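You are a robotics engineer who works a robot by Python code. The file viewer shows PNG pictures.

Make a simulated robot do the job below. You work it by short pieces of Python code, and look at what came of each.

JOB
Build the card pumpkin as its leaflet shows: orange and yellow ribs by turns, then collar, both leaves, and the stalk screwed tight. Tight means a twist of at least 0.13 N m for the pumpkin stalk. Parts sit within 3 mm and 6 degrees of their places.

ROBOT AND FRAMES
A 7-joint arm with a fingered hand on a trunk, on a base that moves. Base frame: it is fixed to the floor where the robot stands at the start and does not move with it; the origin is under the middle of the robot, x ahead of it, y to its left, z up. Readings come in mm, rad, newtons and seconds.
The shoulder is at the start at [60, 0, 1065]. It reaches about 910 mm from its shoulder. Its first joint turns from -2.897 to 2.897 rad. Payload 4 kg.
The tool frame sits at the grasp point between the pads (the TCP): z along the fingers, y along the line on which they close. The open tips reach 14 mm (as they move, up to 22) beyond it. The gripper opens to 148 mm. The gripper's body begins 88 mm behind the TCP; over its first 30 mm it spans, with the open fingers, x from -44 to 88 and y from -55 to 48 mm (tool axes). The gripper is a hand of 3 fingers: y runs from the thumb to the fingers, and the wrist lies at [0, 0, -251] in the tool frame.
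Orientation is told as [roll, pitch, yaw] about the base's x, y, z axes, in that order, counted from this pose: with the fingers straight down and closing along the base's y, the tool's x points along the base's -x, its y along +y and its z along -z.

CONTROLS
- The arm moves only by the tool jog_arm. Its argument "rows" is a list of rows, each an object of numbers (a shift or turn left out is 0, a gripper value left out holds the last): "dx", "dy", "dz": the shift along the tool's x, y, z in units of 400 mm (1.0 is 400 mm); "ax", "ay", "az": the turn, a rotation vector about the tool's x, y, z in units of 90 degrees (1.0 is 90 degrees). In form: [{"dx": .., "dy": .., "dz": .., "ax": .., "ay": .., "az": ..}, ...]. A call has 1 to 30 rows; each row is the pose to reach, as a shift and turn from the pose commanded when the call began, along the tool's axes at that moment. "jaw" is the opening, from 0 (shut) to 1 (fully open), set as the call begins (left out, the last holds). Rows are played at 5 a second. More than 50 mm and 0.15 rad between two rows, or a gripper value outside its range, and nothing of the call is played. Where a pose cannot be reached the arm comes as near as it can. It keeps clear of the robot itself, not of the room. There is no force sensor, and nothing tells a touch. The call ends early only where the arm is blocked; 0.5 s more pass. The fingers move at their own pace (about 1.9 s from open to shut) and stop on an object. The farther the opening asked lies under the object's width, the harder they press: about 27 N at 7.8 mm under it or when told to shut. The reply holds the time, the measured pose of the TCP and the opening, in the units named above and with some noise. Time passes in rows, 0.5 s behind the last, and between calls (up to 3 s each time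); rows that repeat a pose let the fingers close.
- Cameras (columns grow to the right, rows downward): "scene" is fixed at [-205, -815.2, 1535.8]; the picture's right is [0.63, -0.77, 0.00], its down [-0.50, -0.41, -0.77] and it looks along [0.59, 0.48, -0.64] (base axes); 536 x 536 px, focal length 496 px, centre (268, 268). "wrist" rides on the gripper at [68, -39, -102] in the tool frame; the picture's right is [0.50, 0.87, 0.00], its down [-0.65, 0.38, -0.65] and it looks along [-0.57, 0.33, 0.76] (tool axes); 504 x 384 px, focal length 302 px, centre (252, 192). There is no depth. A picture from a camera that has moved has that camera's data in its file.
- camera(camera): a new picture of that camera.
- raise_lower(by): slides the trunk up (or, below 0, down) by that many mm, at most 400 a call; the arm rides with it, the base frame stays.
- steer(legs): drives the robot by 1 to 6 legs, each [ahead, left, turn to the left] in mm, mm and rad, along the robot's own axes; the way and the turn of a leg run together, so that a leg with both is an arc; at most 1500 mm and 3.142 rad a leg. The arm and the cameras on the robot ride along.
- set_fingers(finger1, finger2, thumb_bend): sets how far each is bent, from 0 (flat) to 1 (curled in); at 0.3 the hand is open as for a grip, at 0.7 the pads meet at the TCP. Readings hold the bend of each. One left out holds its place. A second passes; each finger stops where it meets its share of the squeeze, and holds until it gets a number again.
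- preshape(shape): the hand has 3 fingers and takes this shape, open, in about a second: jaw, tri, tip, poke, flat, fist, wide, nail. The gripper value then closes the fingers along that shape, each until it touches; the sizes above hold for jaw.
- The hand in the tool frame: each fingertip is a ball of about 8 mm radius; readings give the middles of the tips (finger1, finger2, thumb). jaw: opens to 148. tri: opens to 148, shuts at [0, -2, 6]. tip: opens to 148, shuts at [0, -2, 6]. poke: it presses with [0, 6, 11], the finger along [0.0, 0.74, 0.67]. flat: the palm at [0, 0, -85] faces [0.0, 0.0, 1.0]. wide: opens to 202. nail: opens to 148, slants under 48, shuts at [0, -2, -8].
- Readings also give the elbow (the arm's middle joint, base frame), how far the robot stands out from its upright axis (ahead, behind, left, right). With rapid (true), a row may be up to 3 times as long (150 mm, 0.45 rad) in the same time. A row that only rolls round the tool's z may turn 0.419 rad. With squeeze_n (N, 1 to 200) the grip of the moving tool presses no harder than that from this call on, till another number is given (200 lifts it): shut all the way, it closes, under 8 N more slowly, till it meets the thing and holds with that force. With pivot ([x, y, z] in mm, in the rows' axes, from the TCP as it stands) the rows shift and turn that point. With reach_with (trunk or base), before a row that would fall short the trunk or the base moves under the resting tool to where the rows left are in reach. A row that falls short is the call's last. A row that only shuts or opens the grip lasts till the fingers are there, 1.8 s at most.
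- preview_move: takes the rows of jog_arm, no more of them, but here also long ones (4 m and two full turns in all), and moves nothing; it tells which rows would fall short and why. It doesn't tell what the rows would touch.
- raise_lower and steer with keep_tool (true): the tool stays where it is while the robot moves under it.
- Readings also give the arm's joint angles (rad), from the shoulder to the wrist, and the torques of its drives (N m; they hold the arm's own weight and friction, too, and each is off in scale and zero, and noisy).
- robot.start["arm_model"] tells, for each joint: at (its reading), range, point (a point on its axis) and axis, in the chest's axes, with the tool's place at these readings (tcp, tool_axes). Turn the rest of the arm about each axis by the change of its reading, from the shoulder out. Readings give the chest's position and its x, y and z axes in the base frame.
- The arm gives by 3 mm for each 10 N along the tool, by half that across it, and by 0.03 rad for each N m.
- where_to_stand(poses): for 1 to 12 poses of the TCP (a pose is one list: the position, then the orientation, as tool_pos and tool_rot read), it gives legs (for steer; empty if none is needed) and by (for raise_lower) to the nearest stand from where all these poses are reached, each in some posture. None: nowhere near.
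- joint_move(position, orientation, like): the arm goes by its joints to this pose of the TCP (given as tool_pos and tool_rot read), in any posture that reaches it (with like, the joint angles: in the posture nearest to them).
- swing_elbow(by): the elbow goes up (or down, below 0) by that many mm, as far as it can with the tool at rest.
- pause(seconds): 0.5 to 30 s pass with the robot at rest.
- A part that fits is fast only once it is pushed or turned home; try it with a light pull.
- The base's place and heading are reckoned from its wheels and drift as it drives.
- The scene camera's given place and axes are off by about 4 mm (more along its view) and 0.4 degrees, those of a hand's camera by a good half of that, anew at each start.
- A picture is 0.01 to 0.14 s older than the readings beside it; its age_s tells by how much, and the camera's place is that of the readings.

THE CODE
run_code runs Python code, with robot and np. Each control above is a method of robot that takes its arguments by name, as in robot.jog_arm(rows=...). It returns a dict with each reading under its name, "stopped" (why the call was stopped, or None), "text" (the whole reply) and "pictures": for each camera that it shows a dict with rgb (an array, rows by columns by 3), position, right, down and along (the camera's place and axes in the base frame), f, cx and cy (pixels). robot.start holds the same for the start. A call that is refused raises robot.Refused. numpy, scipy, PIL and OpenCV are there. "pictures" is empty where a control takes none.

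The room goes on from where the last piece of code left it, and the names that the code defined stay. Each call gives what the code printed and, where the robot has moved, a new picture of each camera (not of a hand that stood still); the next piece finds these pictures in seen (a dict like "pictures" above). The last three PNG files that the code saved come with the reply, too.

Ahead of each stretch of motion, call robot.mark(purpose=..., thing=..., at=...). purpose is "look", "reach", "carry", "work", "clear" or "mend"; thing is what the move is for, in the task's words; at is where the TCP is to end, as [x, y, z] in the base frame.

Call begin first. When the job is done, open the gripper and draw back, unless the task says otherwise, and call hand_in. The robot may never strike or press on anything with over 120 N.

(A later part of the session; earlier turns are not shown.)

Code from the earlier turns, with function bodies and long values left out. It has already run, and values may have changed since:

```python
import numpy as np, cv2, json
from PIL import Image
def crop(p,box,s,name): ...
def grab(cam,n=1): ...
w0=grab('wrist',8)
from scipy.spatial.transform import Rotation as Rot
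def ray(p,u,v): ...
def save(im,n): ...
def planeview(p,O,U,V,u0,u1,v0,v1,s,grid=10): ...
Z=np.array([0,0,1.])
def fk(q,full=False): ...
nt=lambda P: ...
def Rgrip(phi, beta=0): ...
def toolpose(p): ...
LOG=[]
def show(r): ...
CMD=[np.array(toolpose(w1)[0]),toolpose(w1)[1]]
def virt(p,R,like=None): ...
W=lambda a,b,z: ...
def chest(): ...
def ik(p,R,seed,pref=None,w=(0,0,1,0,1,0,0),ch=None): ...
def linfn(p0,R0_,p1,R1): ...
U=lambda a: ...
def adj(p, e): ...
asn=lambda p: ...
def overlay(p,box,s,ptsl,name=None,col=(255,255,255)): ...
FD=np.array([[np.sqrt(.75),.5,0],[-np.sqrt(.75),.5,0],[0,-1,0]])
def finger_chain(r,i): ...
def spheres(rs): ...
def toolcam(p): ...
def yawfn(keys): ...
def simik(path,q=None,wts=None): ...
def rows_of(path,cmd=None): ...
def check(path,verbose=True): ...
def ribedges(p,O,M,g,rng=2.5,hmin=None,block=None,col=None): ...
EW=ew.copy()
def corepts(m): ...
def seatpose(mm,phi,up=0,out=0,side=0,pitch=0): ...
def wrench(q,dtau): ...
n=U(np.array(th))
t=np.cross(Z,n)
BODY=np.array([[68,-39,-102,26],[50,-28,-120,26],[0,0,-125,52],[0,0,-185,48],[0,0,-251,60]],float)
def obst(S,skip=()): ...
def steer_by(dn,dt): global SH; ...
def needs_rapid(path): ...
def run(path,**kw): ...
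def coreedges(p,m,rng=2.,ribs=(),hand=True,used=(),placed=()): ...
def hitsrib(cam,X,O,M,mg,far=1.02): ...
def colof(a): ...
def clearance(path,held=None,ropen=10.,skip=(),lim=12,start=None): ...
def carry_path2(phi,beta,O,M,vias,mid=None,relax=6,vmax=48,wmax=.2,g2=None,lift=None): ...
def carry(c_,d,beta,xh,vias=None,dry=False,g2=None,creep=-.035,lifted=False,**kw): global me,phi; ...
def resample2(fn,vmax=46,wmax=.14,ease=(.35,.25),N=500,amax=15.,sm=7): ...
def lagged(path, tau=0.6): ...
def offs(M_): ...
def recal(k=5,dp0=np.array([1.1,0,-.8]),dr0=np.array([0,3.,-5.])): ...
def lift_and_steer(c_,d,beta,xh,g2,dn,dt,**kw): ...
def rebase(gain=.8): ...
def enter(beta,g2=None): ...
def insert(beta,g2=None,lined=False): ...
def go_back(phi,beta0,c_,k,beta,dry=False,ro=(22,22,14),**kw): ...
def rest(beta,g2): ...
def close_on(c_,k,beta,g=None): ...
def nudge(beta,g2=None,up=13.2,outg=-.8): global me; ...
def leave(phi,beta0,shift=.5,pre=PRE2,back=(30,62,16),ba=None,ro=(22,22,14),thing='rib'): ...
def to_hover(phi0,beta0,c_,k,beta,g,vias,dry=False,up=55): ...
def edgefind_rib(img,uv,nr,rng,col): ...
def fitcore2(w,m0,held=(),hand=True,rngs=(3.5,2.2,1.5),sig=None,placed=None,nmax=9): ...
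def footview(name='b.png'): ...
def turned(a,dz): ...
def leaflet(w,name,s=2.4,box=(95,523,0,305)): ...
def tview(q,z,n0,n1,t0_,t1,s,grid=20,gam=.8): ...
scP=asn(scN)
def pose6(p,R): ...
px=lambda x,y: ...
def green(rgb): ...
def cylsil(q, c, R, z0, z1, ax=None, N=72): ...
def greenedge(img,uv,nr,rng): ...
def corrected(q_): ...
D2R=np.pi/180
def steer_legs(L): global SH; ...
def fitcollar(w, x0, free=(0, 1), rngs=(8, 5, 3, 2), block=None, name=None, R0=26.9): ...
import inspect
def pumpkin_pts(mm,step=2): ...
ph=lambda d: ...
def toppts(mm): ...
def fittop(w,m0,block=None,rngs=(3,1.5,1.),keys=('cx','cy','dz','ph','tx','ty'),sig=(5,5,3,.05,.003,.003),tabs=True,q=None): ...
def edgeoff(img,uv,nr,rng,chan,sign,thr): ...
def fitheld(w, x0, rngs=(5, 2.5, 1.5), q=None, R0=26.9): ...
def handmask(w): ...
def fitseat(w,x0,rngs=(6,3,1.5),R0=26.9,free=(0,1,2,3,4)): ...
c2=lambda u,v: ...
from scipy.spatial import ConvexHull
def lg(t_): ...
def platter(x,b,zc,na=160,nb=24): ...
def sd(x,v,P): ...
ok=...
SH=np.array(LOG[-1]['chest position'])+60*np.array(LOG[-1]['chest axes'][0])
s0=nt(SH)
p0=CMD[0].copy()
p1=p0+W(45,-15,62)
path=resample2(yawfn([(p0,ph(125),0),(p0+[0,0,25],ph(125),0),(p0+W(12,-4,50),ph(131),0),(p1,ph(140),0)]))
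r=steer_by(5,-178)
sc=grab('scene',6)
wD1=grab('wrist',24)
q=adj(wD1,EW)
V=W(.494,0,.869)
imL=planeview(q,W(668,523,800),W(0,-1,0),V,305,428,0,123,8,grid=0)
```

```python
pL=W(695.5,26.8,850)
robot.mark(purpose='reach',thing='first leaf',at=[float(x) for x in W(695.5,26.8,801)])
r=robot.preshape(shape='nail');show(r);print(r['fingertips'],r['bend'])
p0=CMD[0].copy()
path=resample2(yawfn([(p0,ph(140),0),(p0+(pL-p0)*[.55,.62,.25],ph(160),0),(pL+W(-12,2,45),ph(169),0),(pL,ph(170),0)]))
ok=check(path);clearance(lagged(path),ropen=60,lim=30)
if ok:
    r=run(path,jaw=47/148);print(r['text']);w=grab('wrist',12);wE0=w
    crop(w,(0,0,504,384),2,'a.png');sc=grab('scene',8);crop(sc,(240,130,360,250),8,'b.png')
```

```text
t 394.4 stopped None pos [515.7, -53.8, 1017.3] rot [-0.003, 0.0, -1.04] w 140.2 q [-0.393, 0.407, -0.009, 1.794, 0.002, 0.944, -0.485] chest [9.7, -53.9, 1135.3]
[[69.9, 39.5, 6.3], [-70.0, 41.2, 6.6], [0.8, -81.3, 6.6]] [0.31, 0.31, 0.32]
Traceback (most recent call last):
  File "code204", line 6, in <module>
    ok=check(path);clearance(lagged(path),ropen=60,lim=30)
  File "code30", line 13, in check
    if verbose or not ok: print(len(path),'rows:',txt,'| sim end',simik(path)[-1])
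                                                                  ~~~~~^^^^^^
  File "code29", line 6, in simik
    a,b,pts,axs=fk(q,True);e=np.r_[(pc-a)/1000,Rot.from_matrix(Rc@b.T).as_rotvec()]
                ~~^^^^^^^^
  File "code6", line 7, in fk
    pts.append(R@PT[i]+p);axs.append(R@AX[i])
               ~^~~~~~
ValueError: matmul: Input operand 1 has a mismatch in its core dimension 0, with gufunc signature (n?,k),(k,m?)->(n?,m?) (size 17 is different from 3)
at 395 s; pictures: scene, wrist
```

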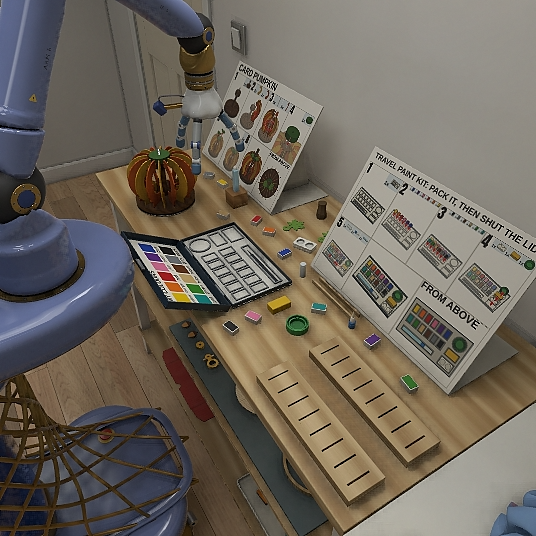

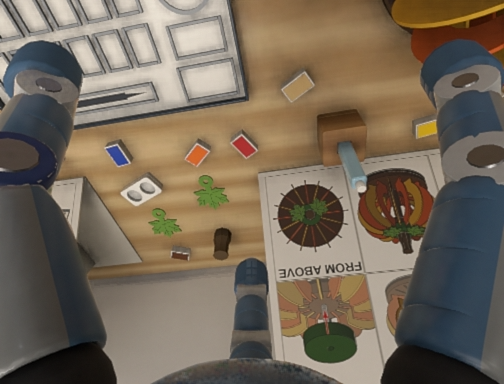

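```python
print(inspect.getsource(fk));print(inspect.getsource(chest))
PT=np.array(robot.start['arm_model']['point'],float)
import types
def gl(f):
    s=set();st_=[f.__code__]
    while st_:
        c=st_.pop();s|=set(c.co_names);st_+=[k for k in c.co_consts if isinstance(k,types.CodeType)]
    return {k for k in s if k in globals() and not callable(globals()[k]) and not isinstance(globals()[k],types.ModuleType)}
for f in [fk,ik,simik,chest,obst,clearance,spheres,finger_chain,toolpose,toolcam,virt,adj,Rgrip,wrench,seatpose,fitcore2,coreedges,corepts,ribedges,hitsrib,steer_by,W,nt,needs_rapid,grab,colof,U]:
    print(f.__name__,gl(f))
a,b=fk(np.array(LOG[-1]['joint angles']))[:2];cp,cR=chest();print(cp+cR@a,LOG[-1]['tool_pos'],n,t,Z)
```

```text
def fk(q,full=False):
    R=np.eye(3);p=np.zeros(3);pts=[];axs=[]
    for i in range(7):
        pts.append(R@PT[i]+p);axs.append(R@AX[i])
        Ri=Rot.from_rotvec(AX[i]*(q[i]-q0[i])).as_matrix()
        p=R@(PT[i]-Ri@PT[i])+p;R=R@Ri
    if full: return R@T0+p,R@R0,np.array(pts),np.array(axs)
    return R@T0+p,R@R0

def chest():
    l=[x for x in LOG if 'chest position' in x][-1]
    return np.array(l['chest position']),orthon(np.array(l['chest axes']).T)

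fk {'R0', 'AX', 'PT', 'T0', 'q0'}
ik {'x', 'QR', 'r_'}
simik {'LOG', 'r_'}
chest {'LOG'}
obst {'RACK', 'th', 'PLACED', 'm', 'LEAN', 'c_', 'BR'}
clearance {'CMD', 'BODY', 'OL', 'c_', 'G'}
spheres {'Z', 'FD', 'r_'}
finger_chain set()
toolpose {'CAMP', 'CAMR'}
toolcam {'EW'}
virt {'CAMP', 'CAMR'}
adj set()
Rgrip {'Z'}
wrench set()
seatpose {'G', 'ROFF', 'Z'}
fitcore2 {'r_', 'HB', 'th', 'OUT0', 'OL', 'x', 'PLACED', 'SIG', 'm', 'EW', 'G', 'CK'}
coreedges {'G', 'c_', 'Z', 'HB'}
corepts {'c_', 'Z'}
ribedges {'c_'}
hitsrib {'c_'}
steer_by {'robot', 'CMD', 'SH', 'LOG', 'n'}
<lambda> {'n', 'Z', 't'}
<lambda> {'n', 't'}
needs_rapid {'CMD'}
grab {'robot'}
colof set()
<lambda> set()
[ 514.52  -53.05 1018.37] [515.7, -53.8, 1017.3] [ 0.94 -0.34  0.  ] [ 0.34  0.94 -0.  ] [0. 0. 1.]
at 395 s; pictures: none, as the robot has not moved
```

```python
wD2=grab('wrist',12)
ok=check(path);clearance(lagged(path),ropen=60,lim=30)
if ok:
    r=run(path,jaw=47/148);print(r['text']);w=grab('wrist',12);wE0=w
    crop(w,(0,0,504,384),2,'a.png');sc=grab('scene',8);crop(sc,(240,130,360,250),8,'b.png')
```

```text
9 rows: every row is in reach | sim end [-0.09  1.14  0.07  1.   -0.07  1.   -1.24]
clearances {'hand-lfP': (28.3, 7), 'hand-table': (-14.5, 11)}
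time_s: 396.8
tool_pos: [665.5, -206.2, 848.9]
tool_rot: [-0.003, 0.002, -0.517]
width: 48.4
shape: nail
bend: [0.62, 0.63, 0.5]
fingertips: [[26.8, 14.7, -8.8], [-25.9, 15.6, -8.9], [-0.1, -33.1, -3.8]]
joint angles: [-0.086, 1.138, 0.08, 1.0, -0.089, 1.009, -1.225]
joint torques: [0.53, -19.68, 0.54, -5.12, -0.07, 0.05, -0.03]
elbow: [377.0, -152.7, 1243.8]
joints allow a turn about the tool's z of: [4.712, -2.094]
trunk travel left (down, up): [-570.0, 20.0]
robot x, y, heading: [6.7, -55.8, -0.34]
stands out: [746.0, 312.0, 307.0, 313.0]
chest position: [9.7, -54.0, 1135.3]
chest axes: [[0.9433, -0.3318, 0.0], [0.3318, 0.9433, -0.0001], [0.0, 0.0001, 1.0]]
at 397 s; pictures: scene, wrist, a.png, b.png
```

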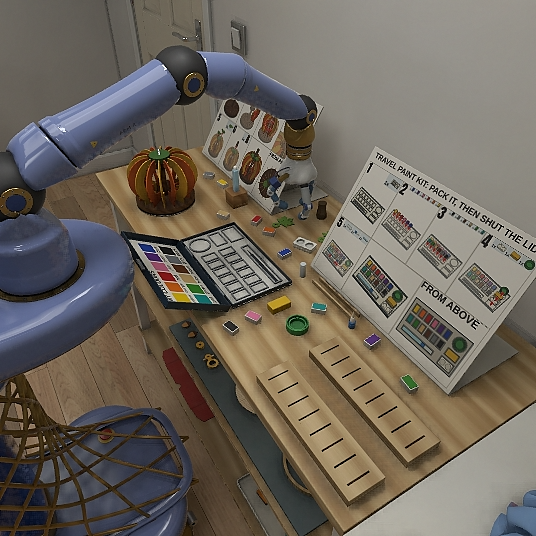

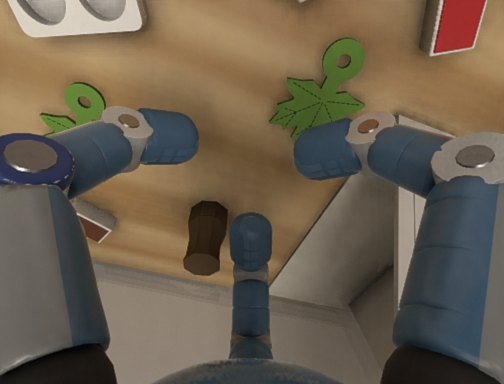

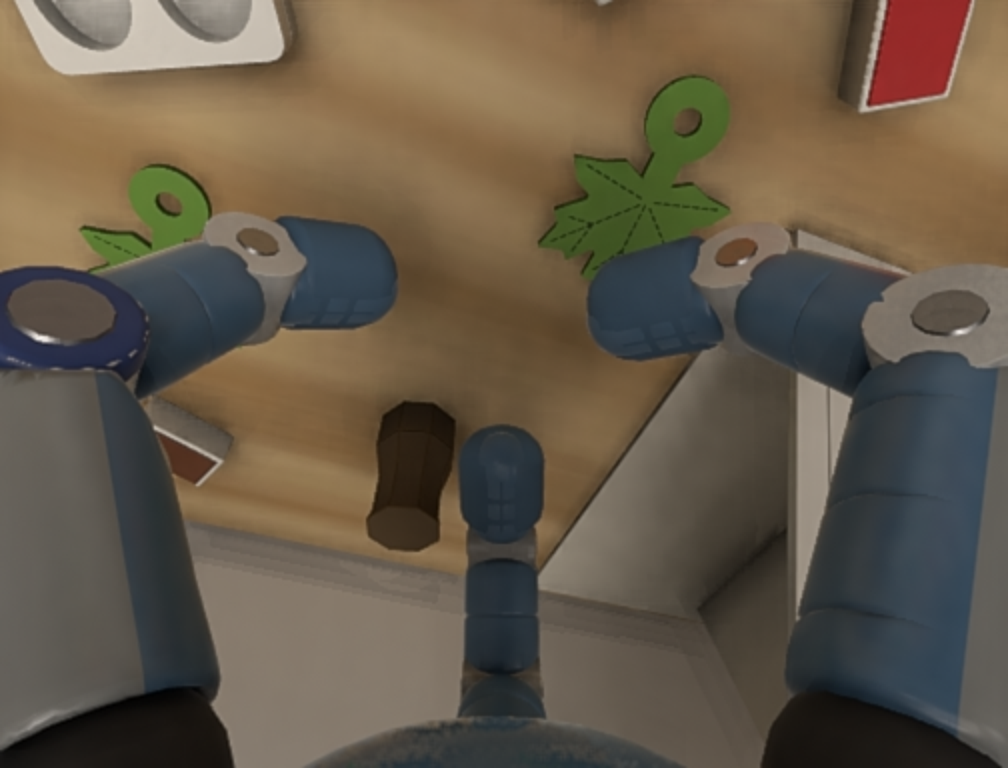

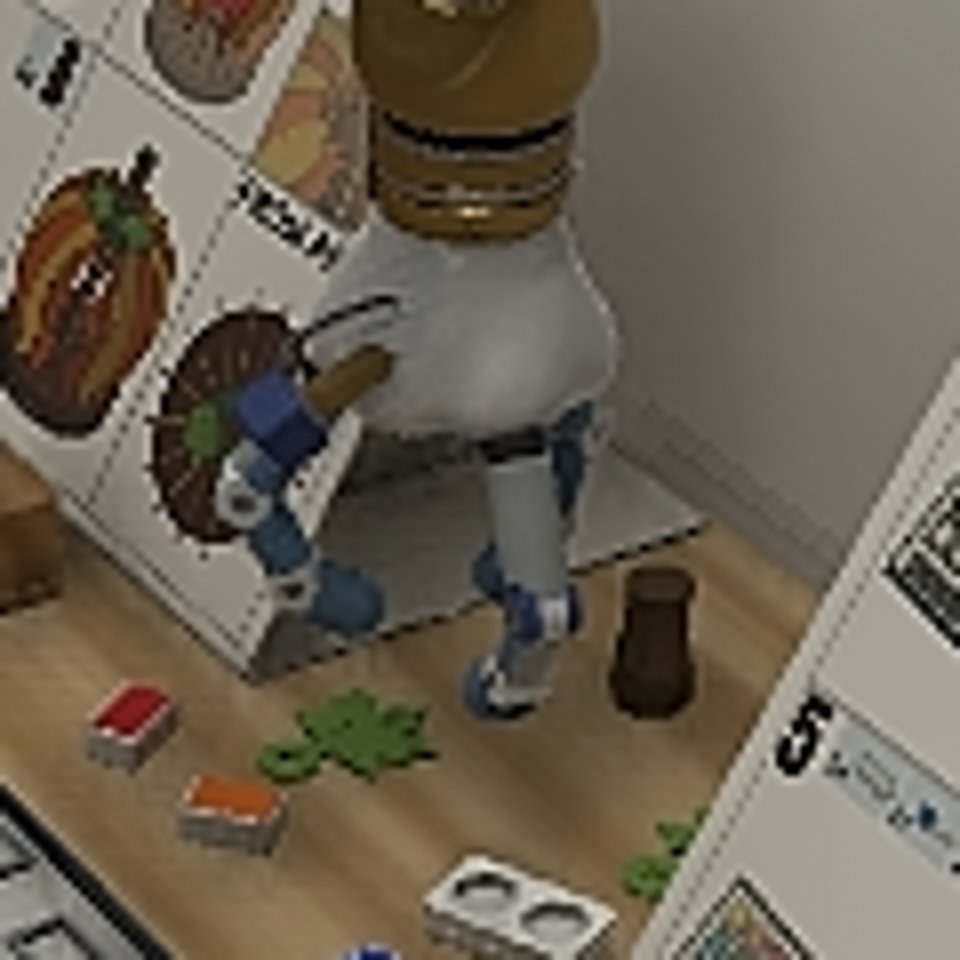

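```python
w=grab('wrist',12);wE1=w;q=adj(w,EW);p,R=toolpose(w);print(nt(p),p-CMD[0],Rot.from_matrix(R@CMD[1].T).as_rotvec()*1e3,w.get('age_s'))
save(tview(q,802.,610,800,-70,120,5,grid=20),'a.png')
sc2=grab('scene',8)
A=np.array(Image.fromarray(scP['rgb']).crop((120,140,400,400)).resize((840,780),Image.BICUBIC));B=np.array(Image.fromarray(sc2['rgb']).crop((120,140,400,400)).resize((840,780),Image.BICUBIC))
save(np.hstack([A,B]),'b.png')
print([np.r_[nt(p_)].round(0) for p_,_ in path])
```

```text
[695.24  28.34 849.22] [ 0.28  1.54 -0.78] [-2.19  2.28  1.55] 0.093
[array([ 516.,  112., 1015.]), array([ 543.,   96., 1009.]), array([579.,  76., 994.]), array([615.,  57., 974.]), array([648.,  43., 946.]), array([674.,  32., 913.]), array([688.,  28., 883.]), array([694.,  27., 861.]), array([696.,  27., 850.])]
at 397 s; pictures: a.png, b.png
```

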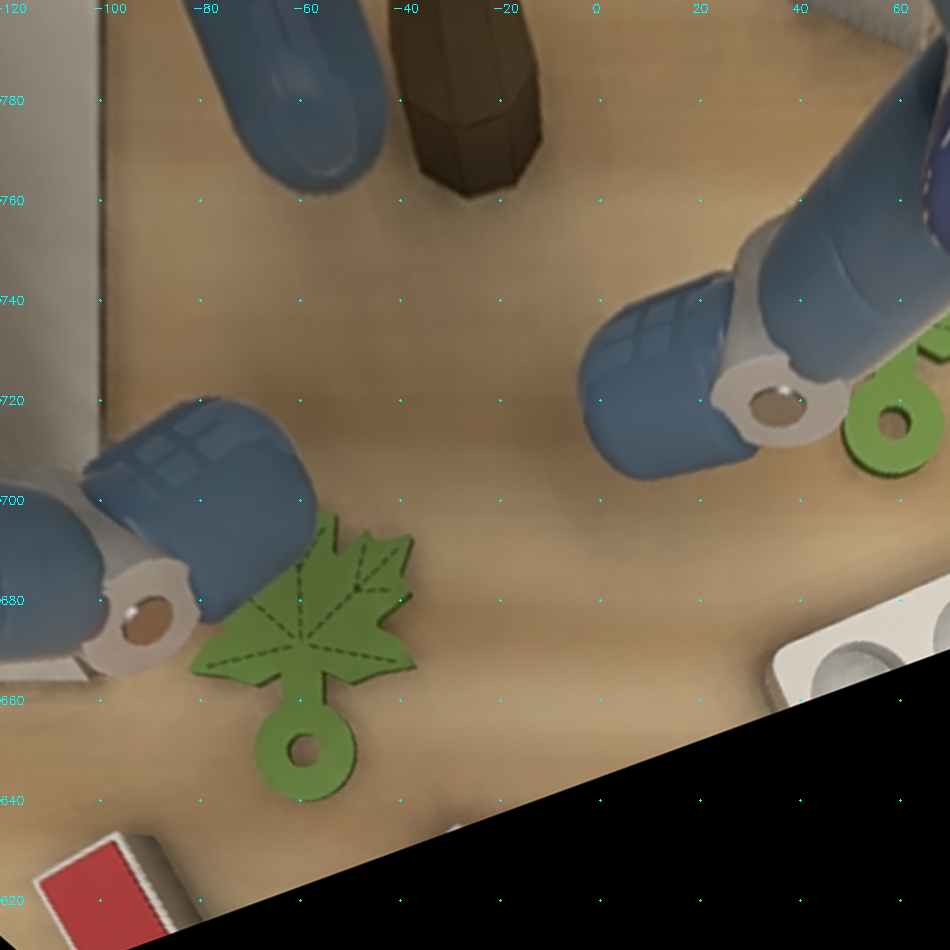

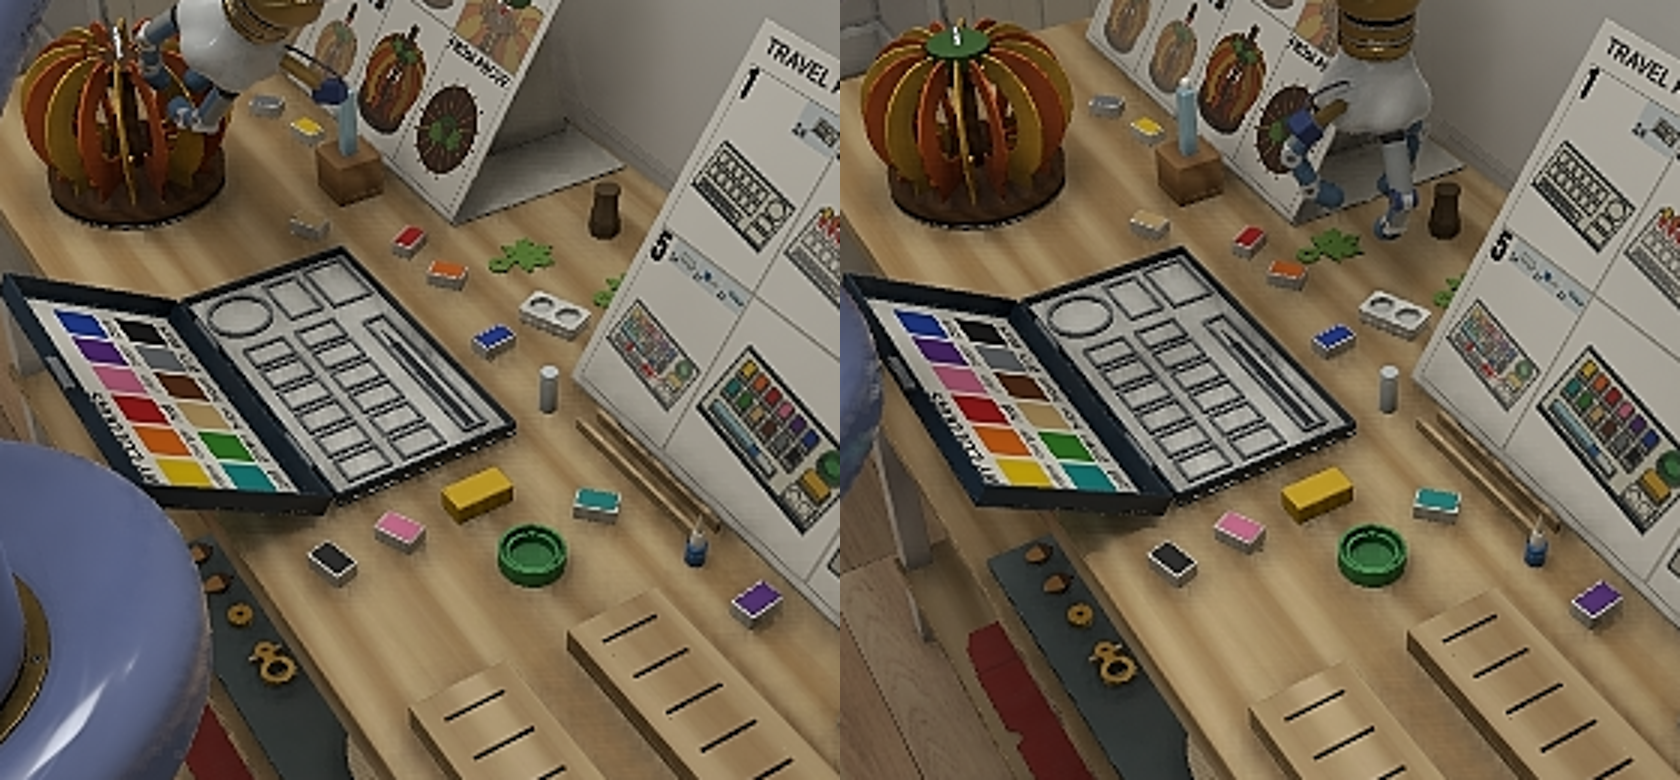

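```python
rr=robot.camera(camera='wrist');print(rr['text'])
print(BODY.round(0)); print(FD)
qt=toolcam(w)
def onpl(q,u,v,O,N):
    o,d=ray(q,u,v);return o+d*((O-o)@N)/(d@N)
for nm,i,uvs in (('f1',0,[(369,126),(475,157.5)]),('th',2,[(128.5,121),(31,156)])):
    e=FD[i];s_=np.cross(Z,e);s_*=np.sign(s_@qt['position'])
    for off in (9,11,13):
        print(nm,off,[(round(float(X@e),1),round(float(X[2]),1)) for X in [onpl(qt,u,v,s_*off,s_) for u,v in uvs]])
crop(w,(100,90,400,300),3.4,'a.png')
qD=adj(wD2,EW);save(tview(qD,812,590,680,10,130,8,grid=10),'b.png')
```

```text
taken
[[  68.  -39. -102.   26.]
 [  50.  -28. -120.   26.]
 [   0.    0. -125.   52.]
 [   0.    0. -185.   48.]
 [   0.    0. -251.   60.]]
[[ 0.87  0.5   0.  ]
 [-0.87  0.5   0.  ]
 [ 0.   -1.    0.  ]]
f1 9 [(48.9, -17.8), (64.8, -47.2)]
f1 11 [(48.6, -20.7), (63.9, -49.1)]
f1 13 [(48.3, -23.7), (63.1, -51.1)]
th 9 [(50.8, -16.3), (64.2, -46.2)]
th 11 [(50.4, -19.2), (63.4, -48.2)]
th 13 [(50.0, -22.1), (62.5, -50.1)]
at 397 s; pictures: a.png, b.png
```

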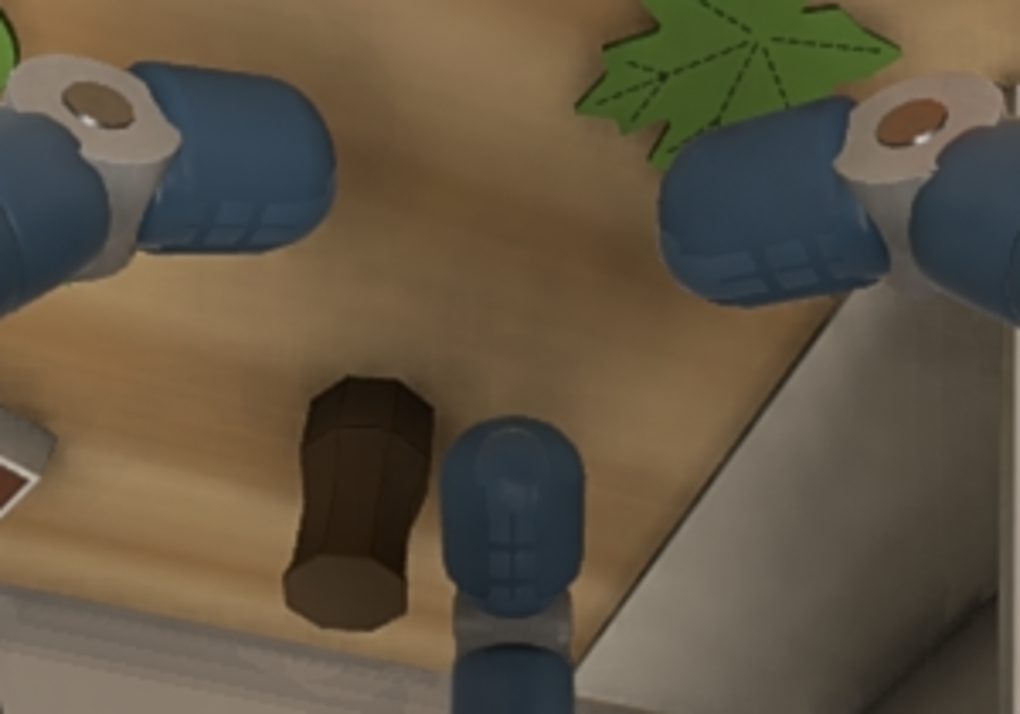

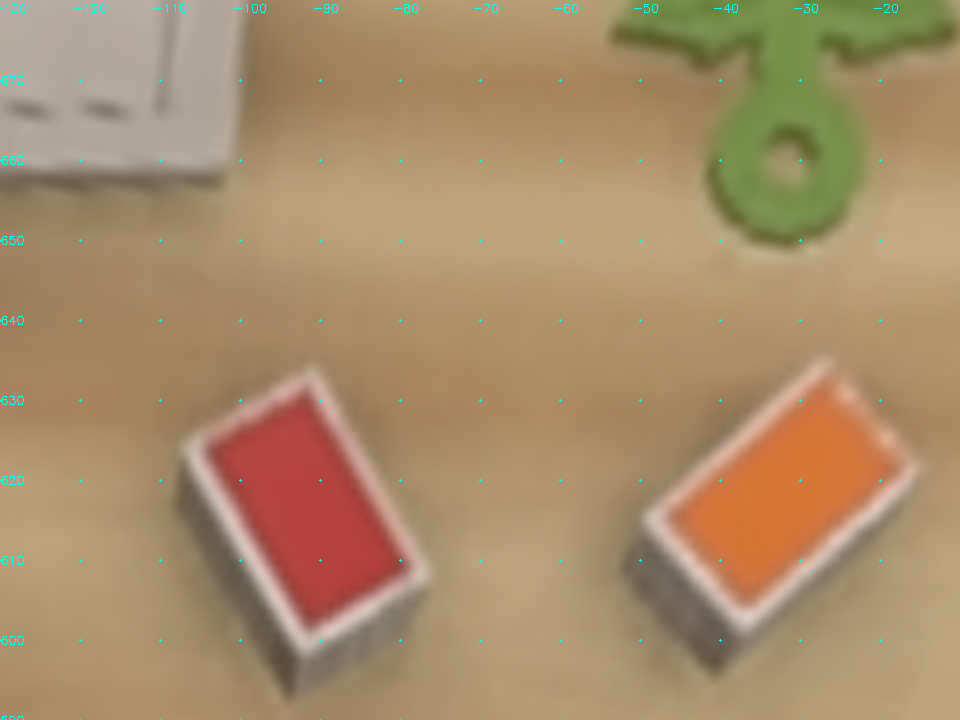

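```python
def balls(q,ft,rad=8):
    L=[]
    for c in np.array(ft):
        d=c-q['position'];d/=np.linalg.norm(d);e1=np.cross(d,Z);e1/=np.linalg.norm(e1);e2=np.cross(d,e1);aa=np.linspace(0,2*np.pi,40)
        L.append(c+rad*(np.cos(aa)[:,None]*e1+np.sin(aa)[:,None]*e2))
    return L
w0=r['pictures']['wrist']
A=overlay(toolcam(w0),(100,90,400,280),3,balls(qt,r['fingertips']));B=overlay(toolcam(wE1),(100,90,400,280),3,balls(qt,r['fingertips']))
save(np.vstack([A,B]),'a.png');print({k:v for k,v in rr.items() if k not in('pictures',)})
```

```text
Traceback (most recent call last):
  File "code209", line 7, in <module>
    w0=r['pictures']['wrist']
       ~~~~~~~~~~~~~^^^^^^^^^
KeyError: 'wrist'
at 397 s; pictures: none, as the robot has not moved
```

```python
A=overlay(toolcam(wE0),(100,90,400,280),3,balls(qt,r['fingertips']));B=overlay(toolcam(wE1),(100,90,400,280),3,balls(qt,r['fingertips']))
save(np.vstack([A,B]),'a.png');print({k:v for k,v in rr.items() if k not in('pictures',)}, r['pictures'].keys())
```

```text
{'stopped': None, 'text': 'taken', 'taken': ''} dict_keys([])
at 397 s; pictures: a.png
```

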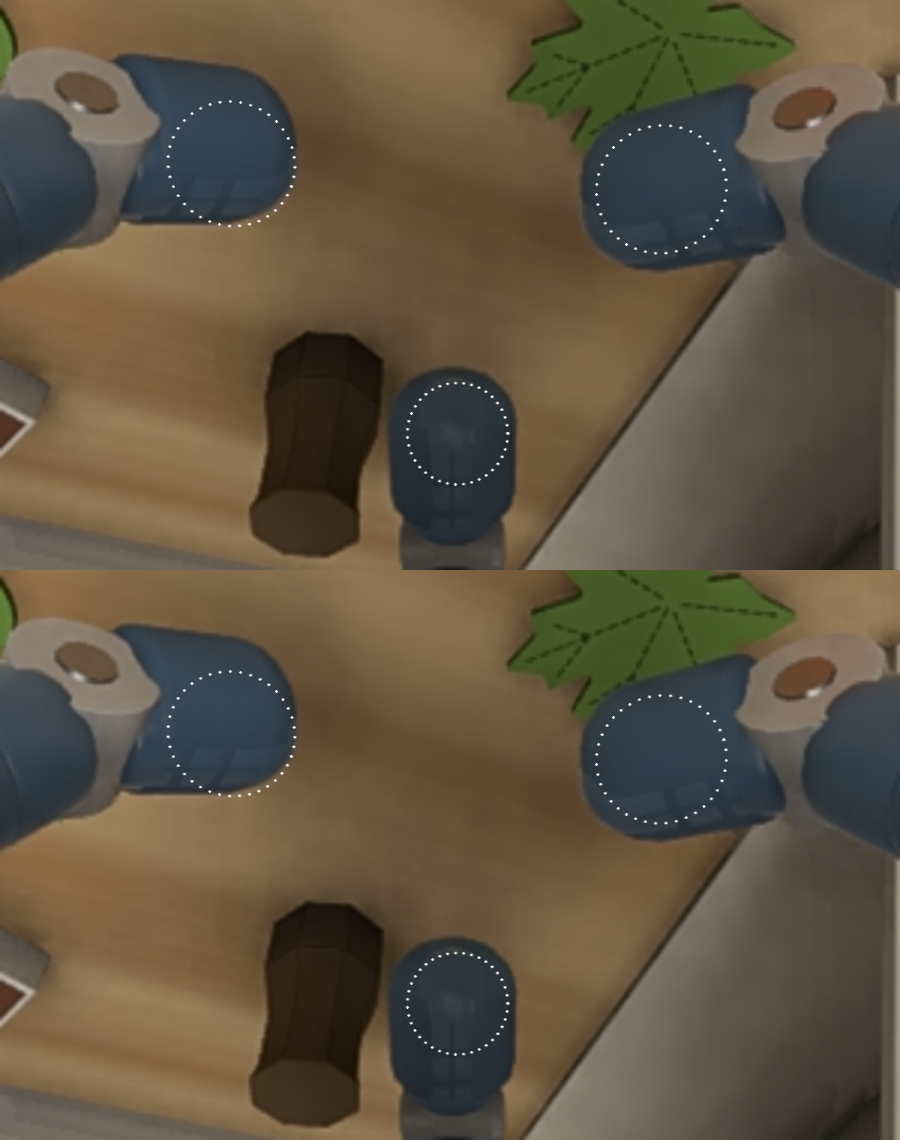

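```python
def nailS(rs=(30.5,30.5,33),shape='nail'):
    out=[]
    for i,r_ in enumerate(rs):
        if shape=='nail': ch=np.array([[r_,-8.8,10],[r_+18.3,-19.5,11],[64+(r_-30.5)*.6,-48,13],[36,-88,12]]) if i<2 else np.array([[r_,-3.8,10],[r_+17.3,-18,11],[63.5+(r_-33)*.6,-47.5,13],[36,-88,12]])
        else: ch=finger_chain(r_,i)+[0,0,1.2]
        for a,b in zip(ch[:-1],ch[1:]):
            for s_ in np.linspace(0,1,8,endpoint=False):
                k=a+(b-a)*s_;out.append(np.r_[FD[i]*k[0]+Z*k[1],k[2]])
    body=[np.r_[30*np.cos(a),30*np.sin(a),z,19] for a in np.arange(0,6.28,.4) for z in (-105,-120)]
    return np.vstack([out,body,[[68,-39,-108,24],[50,-28,-125,22],[0,0,-150,42],[0,0,-185,46],[0,0,-215,46],[0,0,-251,56]]])
def rectd(P,O,E,lo,hi):
    u=(P-O)@np.array(E).T;return np.linalg.norm(np.maximum(np.maximum(np.array(lo)-u,u-np.array(hi)),0),axis=1)
Vl=np.array([.494,0,.869]);Nl=np.array([.869,0,-.494]);Tt=np.array([0,1,0.])
def pan(c,d,L_,W_,H): e=np.array([np.cos(d*D2R),np.sin(d*D2R),0]);return (np.r_[c,800],[e,np.cross(Z,e),Z],[-L_/2,-W_/2,0],[L_/2,W_/2,H])
OBS={'lfP':([664,0,800],[Tt,Vl,Nl],[100,0,0],[530,305,3]),'lfPbase':([664,0,800],np.eye(3),[0,99.5,0],[170,530,2]),
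     'lfQ':([629,0,800],[Tt,Vl,Nl],[-556,0,0],[-125,305,3]),'lfQbase':([629,0,800],np.eye(3),[0,-556,0],[170,-125,2]),
     'red':pan((616,92),30,30,19,13),'orange':pan((618,32),-48,30,19,13),'palette':pan((665,-68),-65,55,30,14),'brown':pan((802,-52),65,30,19,13),
     'stalk':([773,25,800],np.eye(3),[-12,-12,0],[12,12,44]),'brush':([620,202,800],np.eye(3),[-26,-26,0],[26,26,107])}
def clr(path,S=None,lim=20,skip=(),start=None):
    S=nailS() if S is None else S;pts=[tuple(start or CMD)]+list(path);out={}
    for i in range(len(path)):
        fn=linfn(*pts[i],*pts[i+1])
        for s_ in (.25,.5,.75,1):
            p,R=fn(s_);P=p+S[:,:3]@R.T;P=np.c_[P@n,P@t,P[:,2]]
            for k,o in OBS.items():
                if k in skip: continue
                d_=rectd(P,np.array(o[0],float),*o[1:])-S[:,3];j=d_.argmin()
                if d_[j]<out.get(k,(lim,))[0]: out[k]=(round(float(d_[j]),1),i+1,int(j))
    return out
def tilted(d,tau): return Rgrip(ph(d))@Rot.from_rotvec([tau*D2R,0,0]).as_matrix()
print([ (tilted(170,6)@np.array(f))[2].round(1) for f in r['fingertips']])
for d_,tau in ((170,0),(170,6),(180,0),(180,6),(190,6),(290,6),(300,6)):
    R_=tilted(d_,tau);c_0=W(679.5,58.5,808)-R_@[0,0,-7]
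    print(d_,tau,clr([(c_0,R_)],start=(c_0+[0,0,40],R_)))
save(tview(adj(wD2,EW),812,620,840,-150,50,4,grid=20),'a.png');crop(wD2,(30,130,290,290),4,'b.png')
```

```text
[np.float64(7.2), np.float64(7.2), np.float64(7.2)]
170 0 {'lfP': (10.4, 1, 82), 'red': (0.3, 1, 8), 'lfPbase': (13.8, 1, 1)}
170 6 {'lfP': (1.9, 1, 84), 'red': (-1.1, 1, 8), 'lfPbase': (12.8, 1, 2)}
180 0 {'lfP': (2.7, 1, 43), 'red': (0.7, 1, 8), 'lfPbase': (13.8, 1, 31)}
180 6 {'lfP': (-2.2, 1, 44), 'red': (-1.6, 1, 8), 'lfPbase': (11.1, 1, 32)}
190 6 {'lfP': (-11.1, 1, 43), 'red': (2.5, 1, 9), 'lfPbase': (6.9, 1, 31)}
290 6 {'lfP': (11.9, 1, 66), 'red': (-2.1, 1, 32), 'lfPbase': (13.3, 1, 26)}
300 6 {'lfP': (3.1, 1, 65), 'red': (-0.8, 1, 32), 'lfPbase': (14.3, 1, 51)}
at 397 s; pictures: a.png, b.png
```

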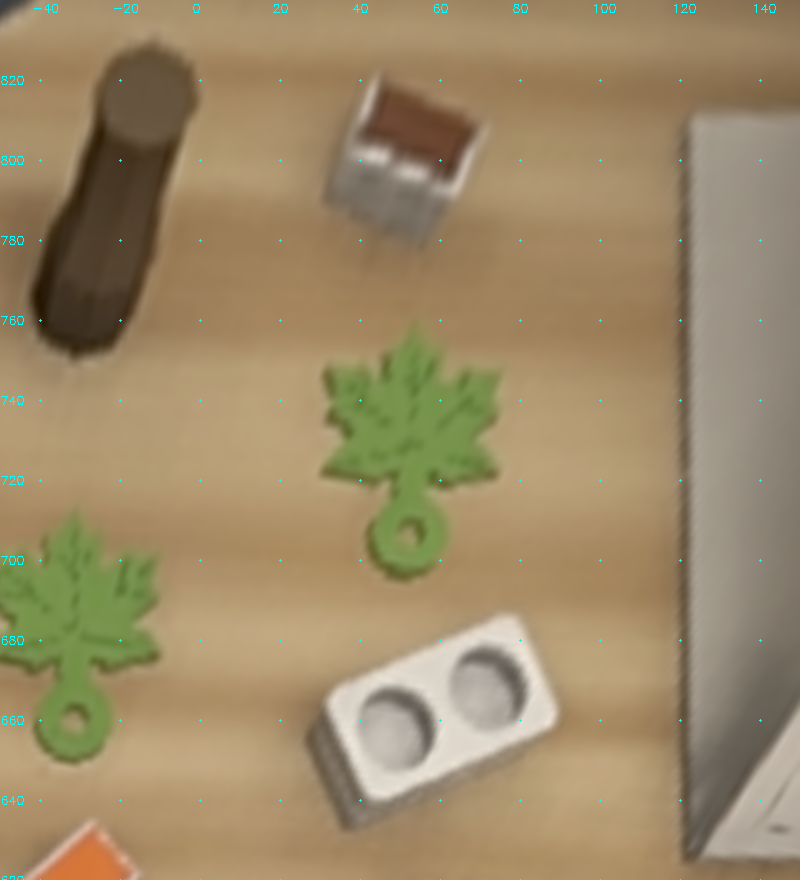

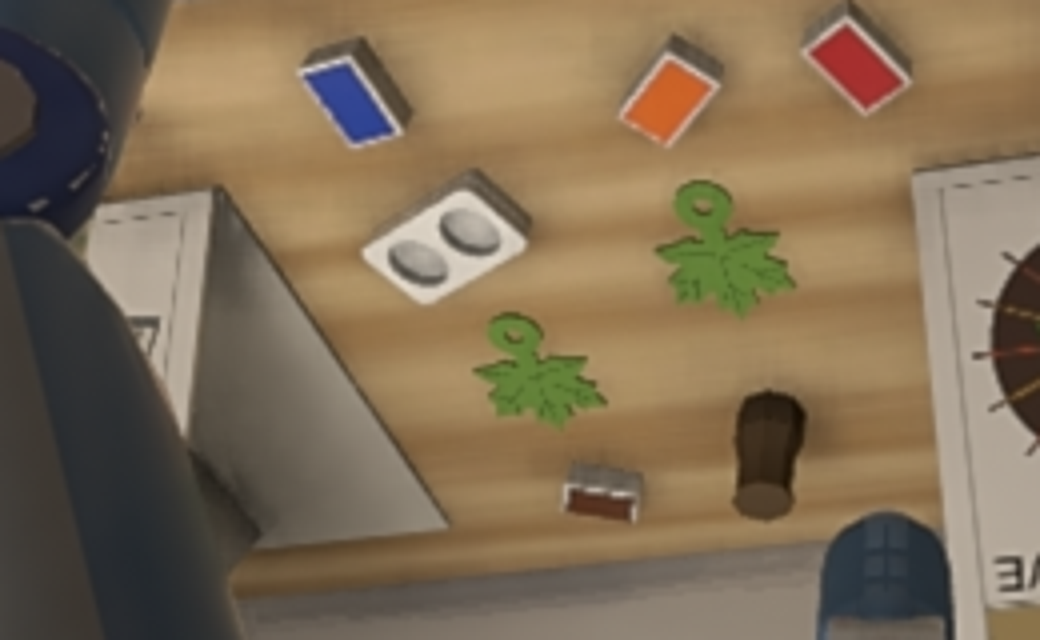

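```python
OBS['red']=pan((616,91),30,30,19,12);OBS['palette']=pan((664,-61),-66,56,28,12)
pL=W(680.5,59,832);p0=CMD[0].copy()
path=resample2(yawfn([(p0,ph(170),0),(p0+(pL-p0)*[.6,.6,.3],ph(167),0),(pL,ph(166),0)]),vmax=20)
print(clr(path),len(path))
robot.mark(purpose='mend',thing='first leaf',at=[float(x) for x in W(680.5,59,801)])
r=run(path,jaw=40/148);print(r['text']);w=grab('wrist',12);wE2=w;q=adj(w,EW);p,R=toolpose(w);print(nt(p),p-CMD[0])
overlay(toolcam(w),(80,30,424,290),3,balls(toolcam(w),r['fingertips']),'a.png');save(tview(q,801.5,630,720,15,105,10,grid=10),'b.png')
```

```text
{'lfP': (15.0, 5, 44)} 5
time_s: 398.2
tool_pos: [662.3, -171.0, 831.8]
tool_rot: [-0.003, -0.001, -0.579]
width: 40.1
shape: nail
bend: [0.63, 0.63, 0.53]
fingertips: [[24.4, 13.8, -8.0], [-24.5, 14.2, -8.0], [-0.1, -27.6, -7.5]]
joint angles: [-0.147, 1.134, 0.066, 1.068, -0.079, 0.942, -1.11]
joint torques: [0.32, -20.08, 0.68, -5.06, 0.03, -0.03, -0.01]
elbow: [379.8, -132.4, 1243.7]
joints allow a turn about the tool's z of: [4.538, -2.269]
trunk travel left (down, up): [-570.0, 20.0]
robot x, y, heading: [6.7, -55.8, -0.34]
stands out: [731.0, 312.0, 307.0, 313.0]
chest position: [9.8, -54.0, 1135.3]
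chest axes: [[0.9433, -0.3318, -0.0002], [0.3318, 0.9433, -0.0001], [0.0002, 0.0001, 1.0]]
[680.01  59.68 830.92] [-0.24  0.8  -1.08]
at 398 s; pictures: scene, wrist, a.png, b.png
```

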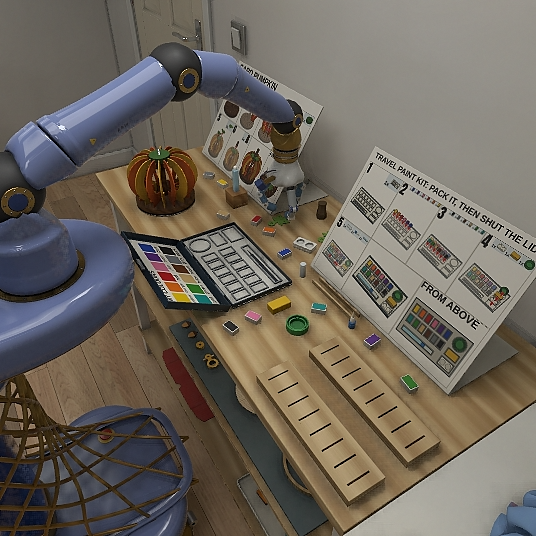

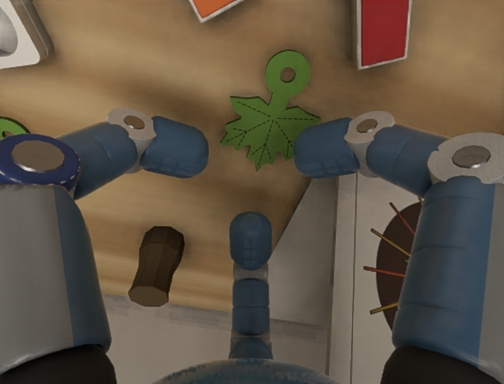

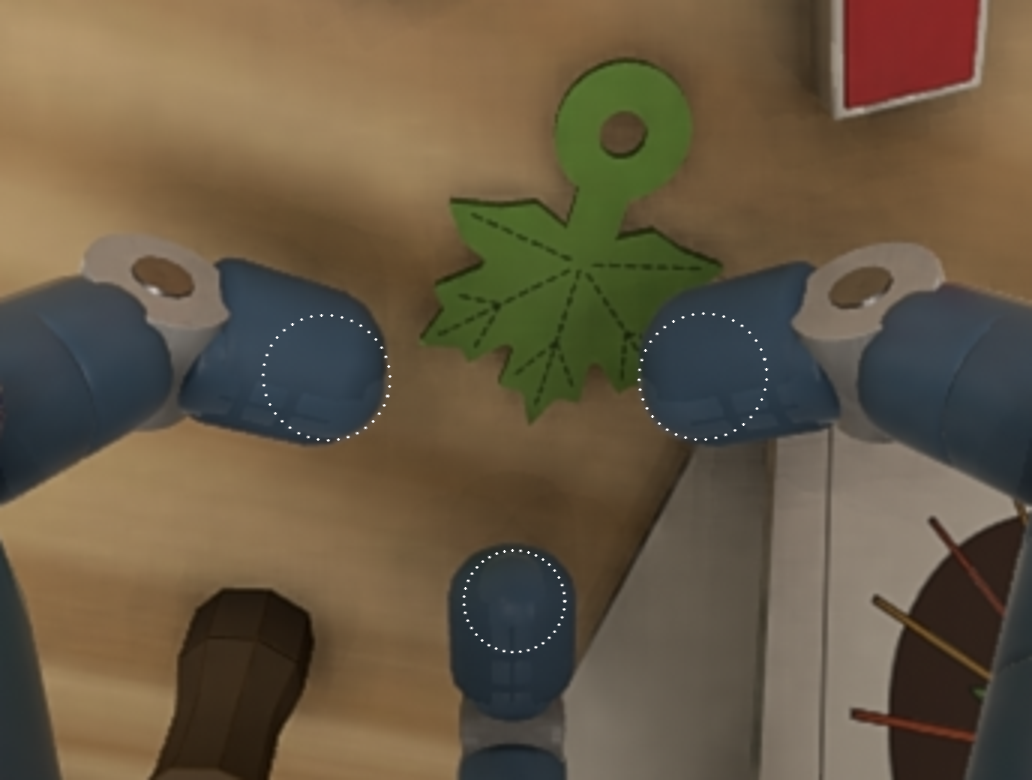

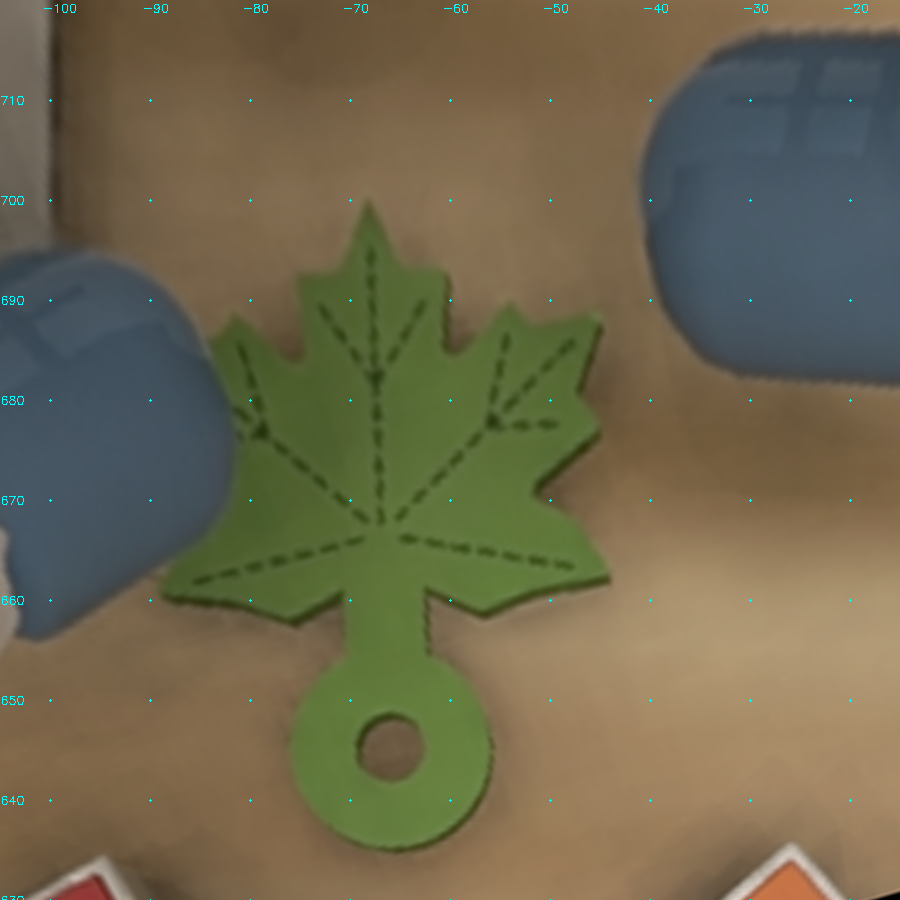

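```python
H_=np.array([(368,198),(398,270),(447,272),(451,356),(511,302),(531,322),(602,313),(580,394),(601,436),(536,490),(576,514),(611,578),(540,588),(485,614),(427,587),(428,656)],float)
u_=np.c_[(747-H_[:,1])/10,(392-H_[:,0])/10];a_=np.arctan2(u_[0,1],u_[0,0]);print(np.degrees(a_));u_=u_@np.array([[np.cos(a_),-np.sin(a_)],[np.sin(a_),np.cos(a_)]]);print(u_.round(1))
a0_=np.arctan2(u_[-1,1],u_[-1,0]);aa=np.linspace(a0_,-2*np.pi-a0_,28)[1:-1]
LF=np.vstack([u_,10*np.c_[np.cos(aa),np.sin(aa)],(u_*[1,-1])[:0:-1]])
def pdist2(P,poly):
    A=poly;B=np.roll(poly,-1,0);D=B-A;s_=np.clip(((P[:,None]-A)*D).sum(-1)/(D*D).sum(-1),0,1);d_=np.linalg.norm(P[:,None]-A-s_[...,None]*D,axis=-1).min(1)
    ins=np.array([cv2.pointPolygonTest(poly.astype(np.float32),(float(a),float(b)),False)>0 for a,b in P]);return np.where(ins,-d_,d_)
bl=LF[LF[:,0]>12];HULL=bl[ConvexHull(bl).vertices]
from scipy.optimize import minimize
def tripod(c,al,r_): a=al*D2R+np.array([0,2,4])*np.pi/3;return np.array(c)+r_*np.c_[np.cos(a),np.sin(a)]
for rho in (4.5,7,9):
    best=None
    for al in (10,20,30):
        s=minimize(lambda v:v[3],[29,-1,al,32],constraints={'type':'ineq','fun':lambda v:pdist2(tripod(v[:2],v[2],v[3]),LF)-rho},bounds=[(18,36),(-8,8),(0,40),(15,40)],method='SLSQP');print(rho,al,s.x.round(1),tripod(s.x[:2],s.x[2],s.x[3]).round(1).tolist())
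eye=np.array([645.3,65.8]);dl=np.degrees(a_);R2=lambda d_:np.array([[np.cos(d_*D2R),-np.sin(d_*D2R)],[np.sin(d_*D2R),np.cos(d_*D2R)]])
res=[]
for al in range(6,36,3):
    for cx_ in np.arange(26,34.1,1.5):
        for cy_ in np.arange(-5,3.1,1.5):
            T_=tripod((cx_,cy_),al,29.5);d1=pdist2(T_,LF);d2=pdist2(T_,HULL)
            if d1.min()<7 or d2.min()<5: continue
            cw=eye+R2(dl)@[cx_,cy_]
            for tau in (0,):
                R_=tilted(150+al+dl,tau);c_0=W(*cw,800);o=clr([(c_0,R_)],S=nailS((29.5,)*3),start=(c_0+[0,0,1],R_),skip=('lfQ','lfQbase','brush','brown','palette','stalk'))
                res.append((min(v[0] for v in o.values()),al,cx_,cy_,d1.round(1).tolist(),o))
for x_ in sorted(res,key=lambda x:-x[0])[:8]: print(x_)
sc3=grab('scene',8);save(np.hstack([tview(asn(s_),801,620,730,0,110,6,grid=20) for s_ in (sc2,sc3)]),'a.png')
```

```text
2.503139779584906
[[ 55.    0. ]
 [ 47.6  -2.7]
 [ 47.2  -7.6]
 [ 38.8  -7.6]
 [ 43.9 -13.8]
 [ 41.9 -15.7]
 [ 42.4 -22.9]
 [ 34.4 -20.3]
 [ 30.2 -22.2]
 [ 25.  -15.5]
 [ 22.5 -19.4]
 [ 15.9 -22.6]
 [ 15.2 -15.5]
 [ 12.9  -9.9]
 [ 15.8  -4.2]
 [  8.9  -4. ]]
4.5 10 [29.   0.6 20.6 24. ] [[51.5, 9.0], [10.5, 15.8], [25.1, -23.0]]
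4.5 20 [29.   0.6 20.6 24. ] [[51.5, 9.0], [10.5, 15.8], [25.1, -23.0]]
4.5 30 [29.   0.6 20.6 24. ] [[51.5, 9.0], [10.5, 15.8], [25.1, -23.0]]
7 10 [28.9  0.1 20.3 26.7] [[54.0, 9.4], [8.4, 17.2], [24.4, -26.2]]
7 20 [28.9  0.1 20.3 26.7] [[54.0, 9.4], [8.4, 17.2], [24.4, -26.2]]
7 30 [28.9  0.1 20.3 26.7] [[54.0, 9.4], [8.4, 17.2], [24.4, -26.2]]
9 10 [28.9 -0.4 20.8 28.9] [[55.9, 9.8], [6.4, 17.9], [24.2, -29.0]]
9 20 [28.9 -0.4 20.8 28.9] [[55.9, 9.8], [6.4, 17.9], [24.2, -29.0]]
9 30 [28.9 -0.4 20.8 28.9] [[55.9, 9.8], [6.4, 17.9], [24.2, -29.0]]
(0.5, 15, np.float64(29.0), np.float64(-0.5), [7.6, 7.5, 8.1], {'lfP': (8.5, 1, 84), 'lfPbase': (8.6, 1, 0), 'red': (0.5, 1, 7), 'orange': (19.1, 1, 55)})
(0.3, 18, np.float64(30.5), np.float64(1.0), [10.7, 7.1, 8.1], {'lfP': (4.9, 1, 46), 'lfPbase': (8.1, 1, 0), 'red': (0.3, 1, 7)})
(-0.8, 18, np.float64(29.0), np.float64(1.0), [10.2, 8.6, 7.8], {'lfP': (4.8, 1, 46), 'lfPbase': (9.1, 1, 0), 'red': (-0.8, 1, 7)})
(-1.3, 18, np.float64(29.0), np.float64(-0.5), [8.8, 8.5, 9.1], {'lfP': (6.3, 1, 46), 'lfPbase': (10.1, 1, 0), 'red': (-1.3, 1, 7)})
(-1.4, 21, np.float64(30.5), np.float64(1.0), [11.5, 8.0, 7.3], {'lfP': (2.7, 1, 46), 'lfPbase': (9.5, 1, 0), 'red': (-1.4, 1, 7)})
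(-1.8, 18, np.float64(27.5), np.float64(1.0), [8.7, 10.1, 7.1], {'lfP': (4.5, 1, 45), 'lfPbase': (10.1, 1, 0), 'red': (-1.8, 1, 6), 'orange': (19.7, 1, 55)})
(-1.8, 18, np.float64(29.0), np.float64(-2.0), [7.4, 8.3, 10.5], {'lfP': (7.7, 1, 45), 'lfPbase': (11.1, 1, 0), 'red': (-1.8, 1, 7)})
(-2.0, 21, np.float64(30.5), np.float64(-0.5), [10.5, 7.9, 8.5], {'lfP': (4.2, 1, 46), 'lfPbase': (10.6, 1, 0), 'red': (-2.0, 1, 7)})
at 398 s; pictures: a.png
```

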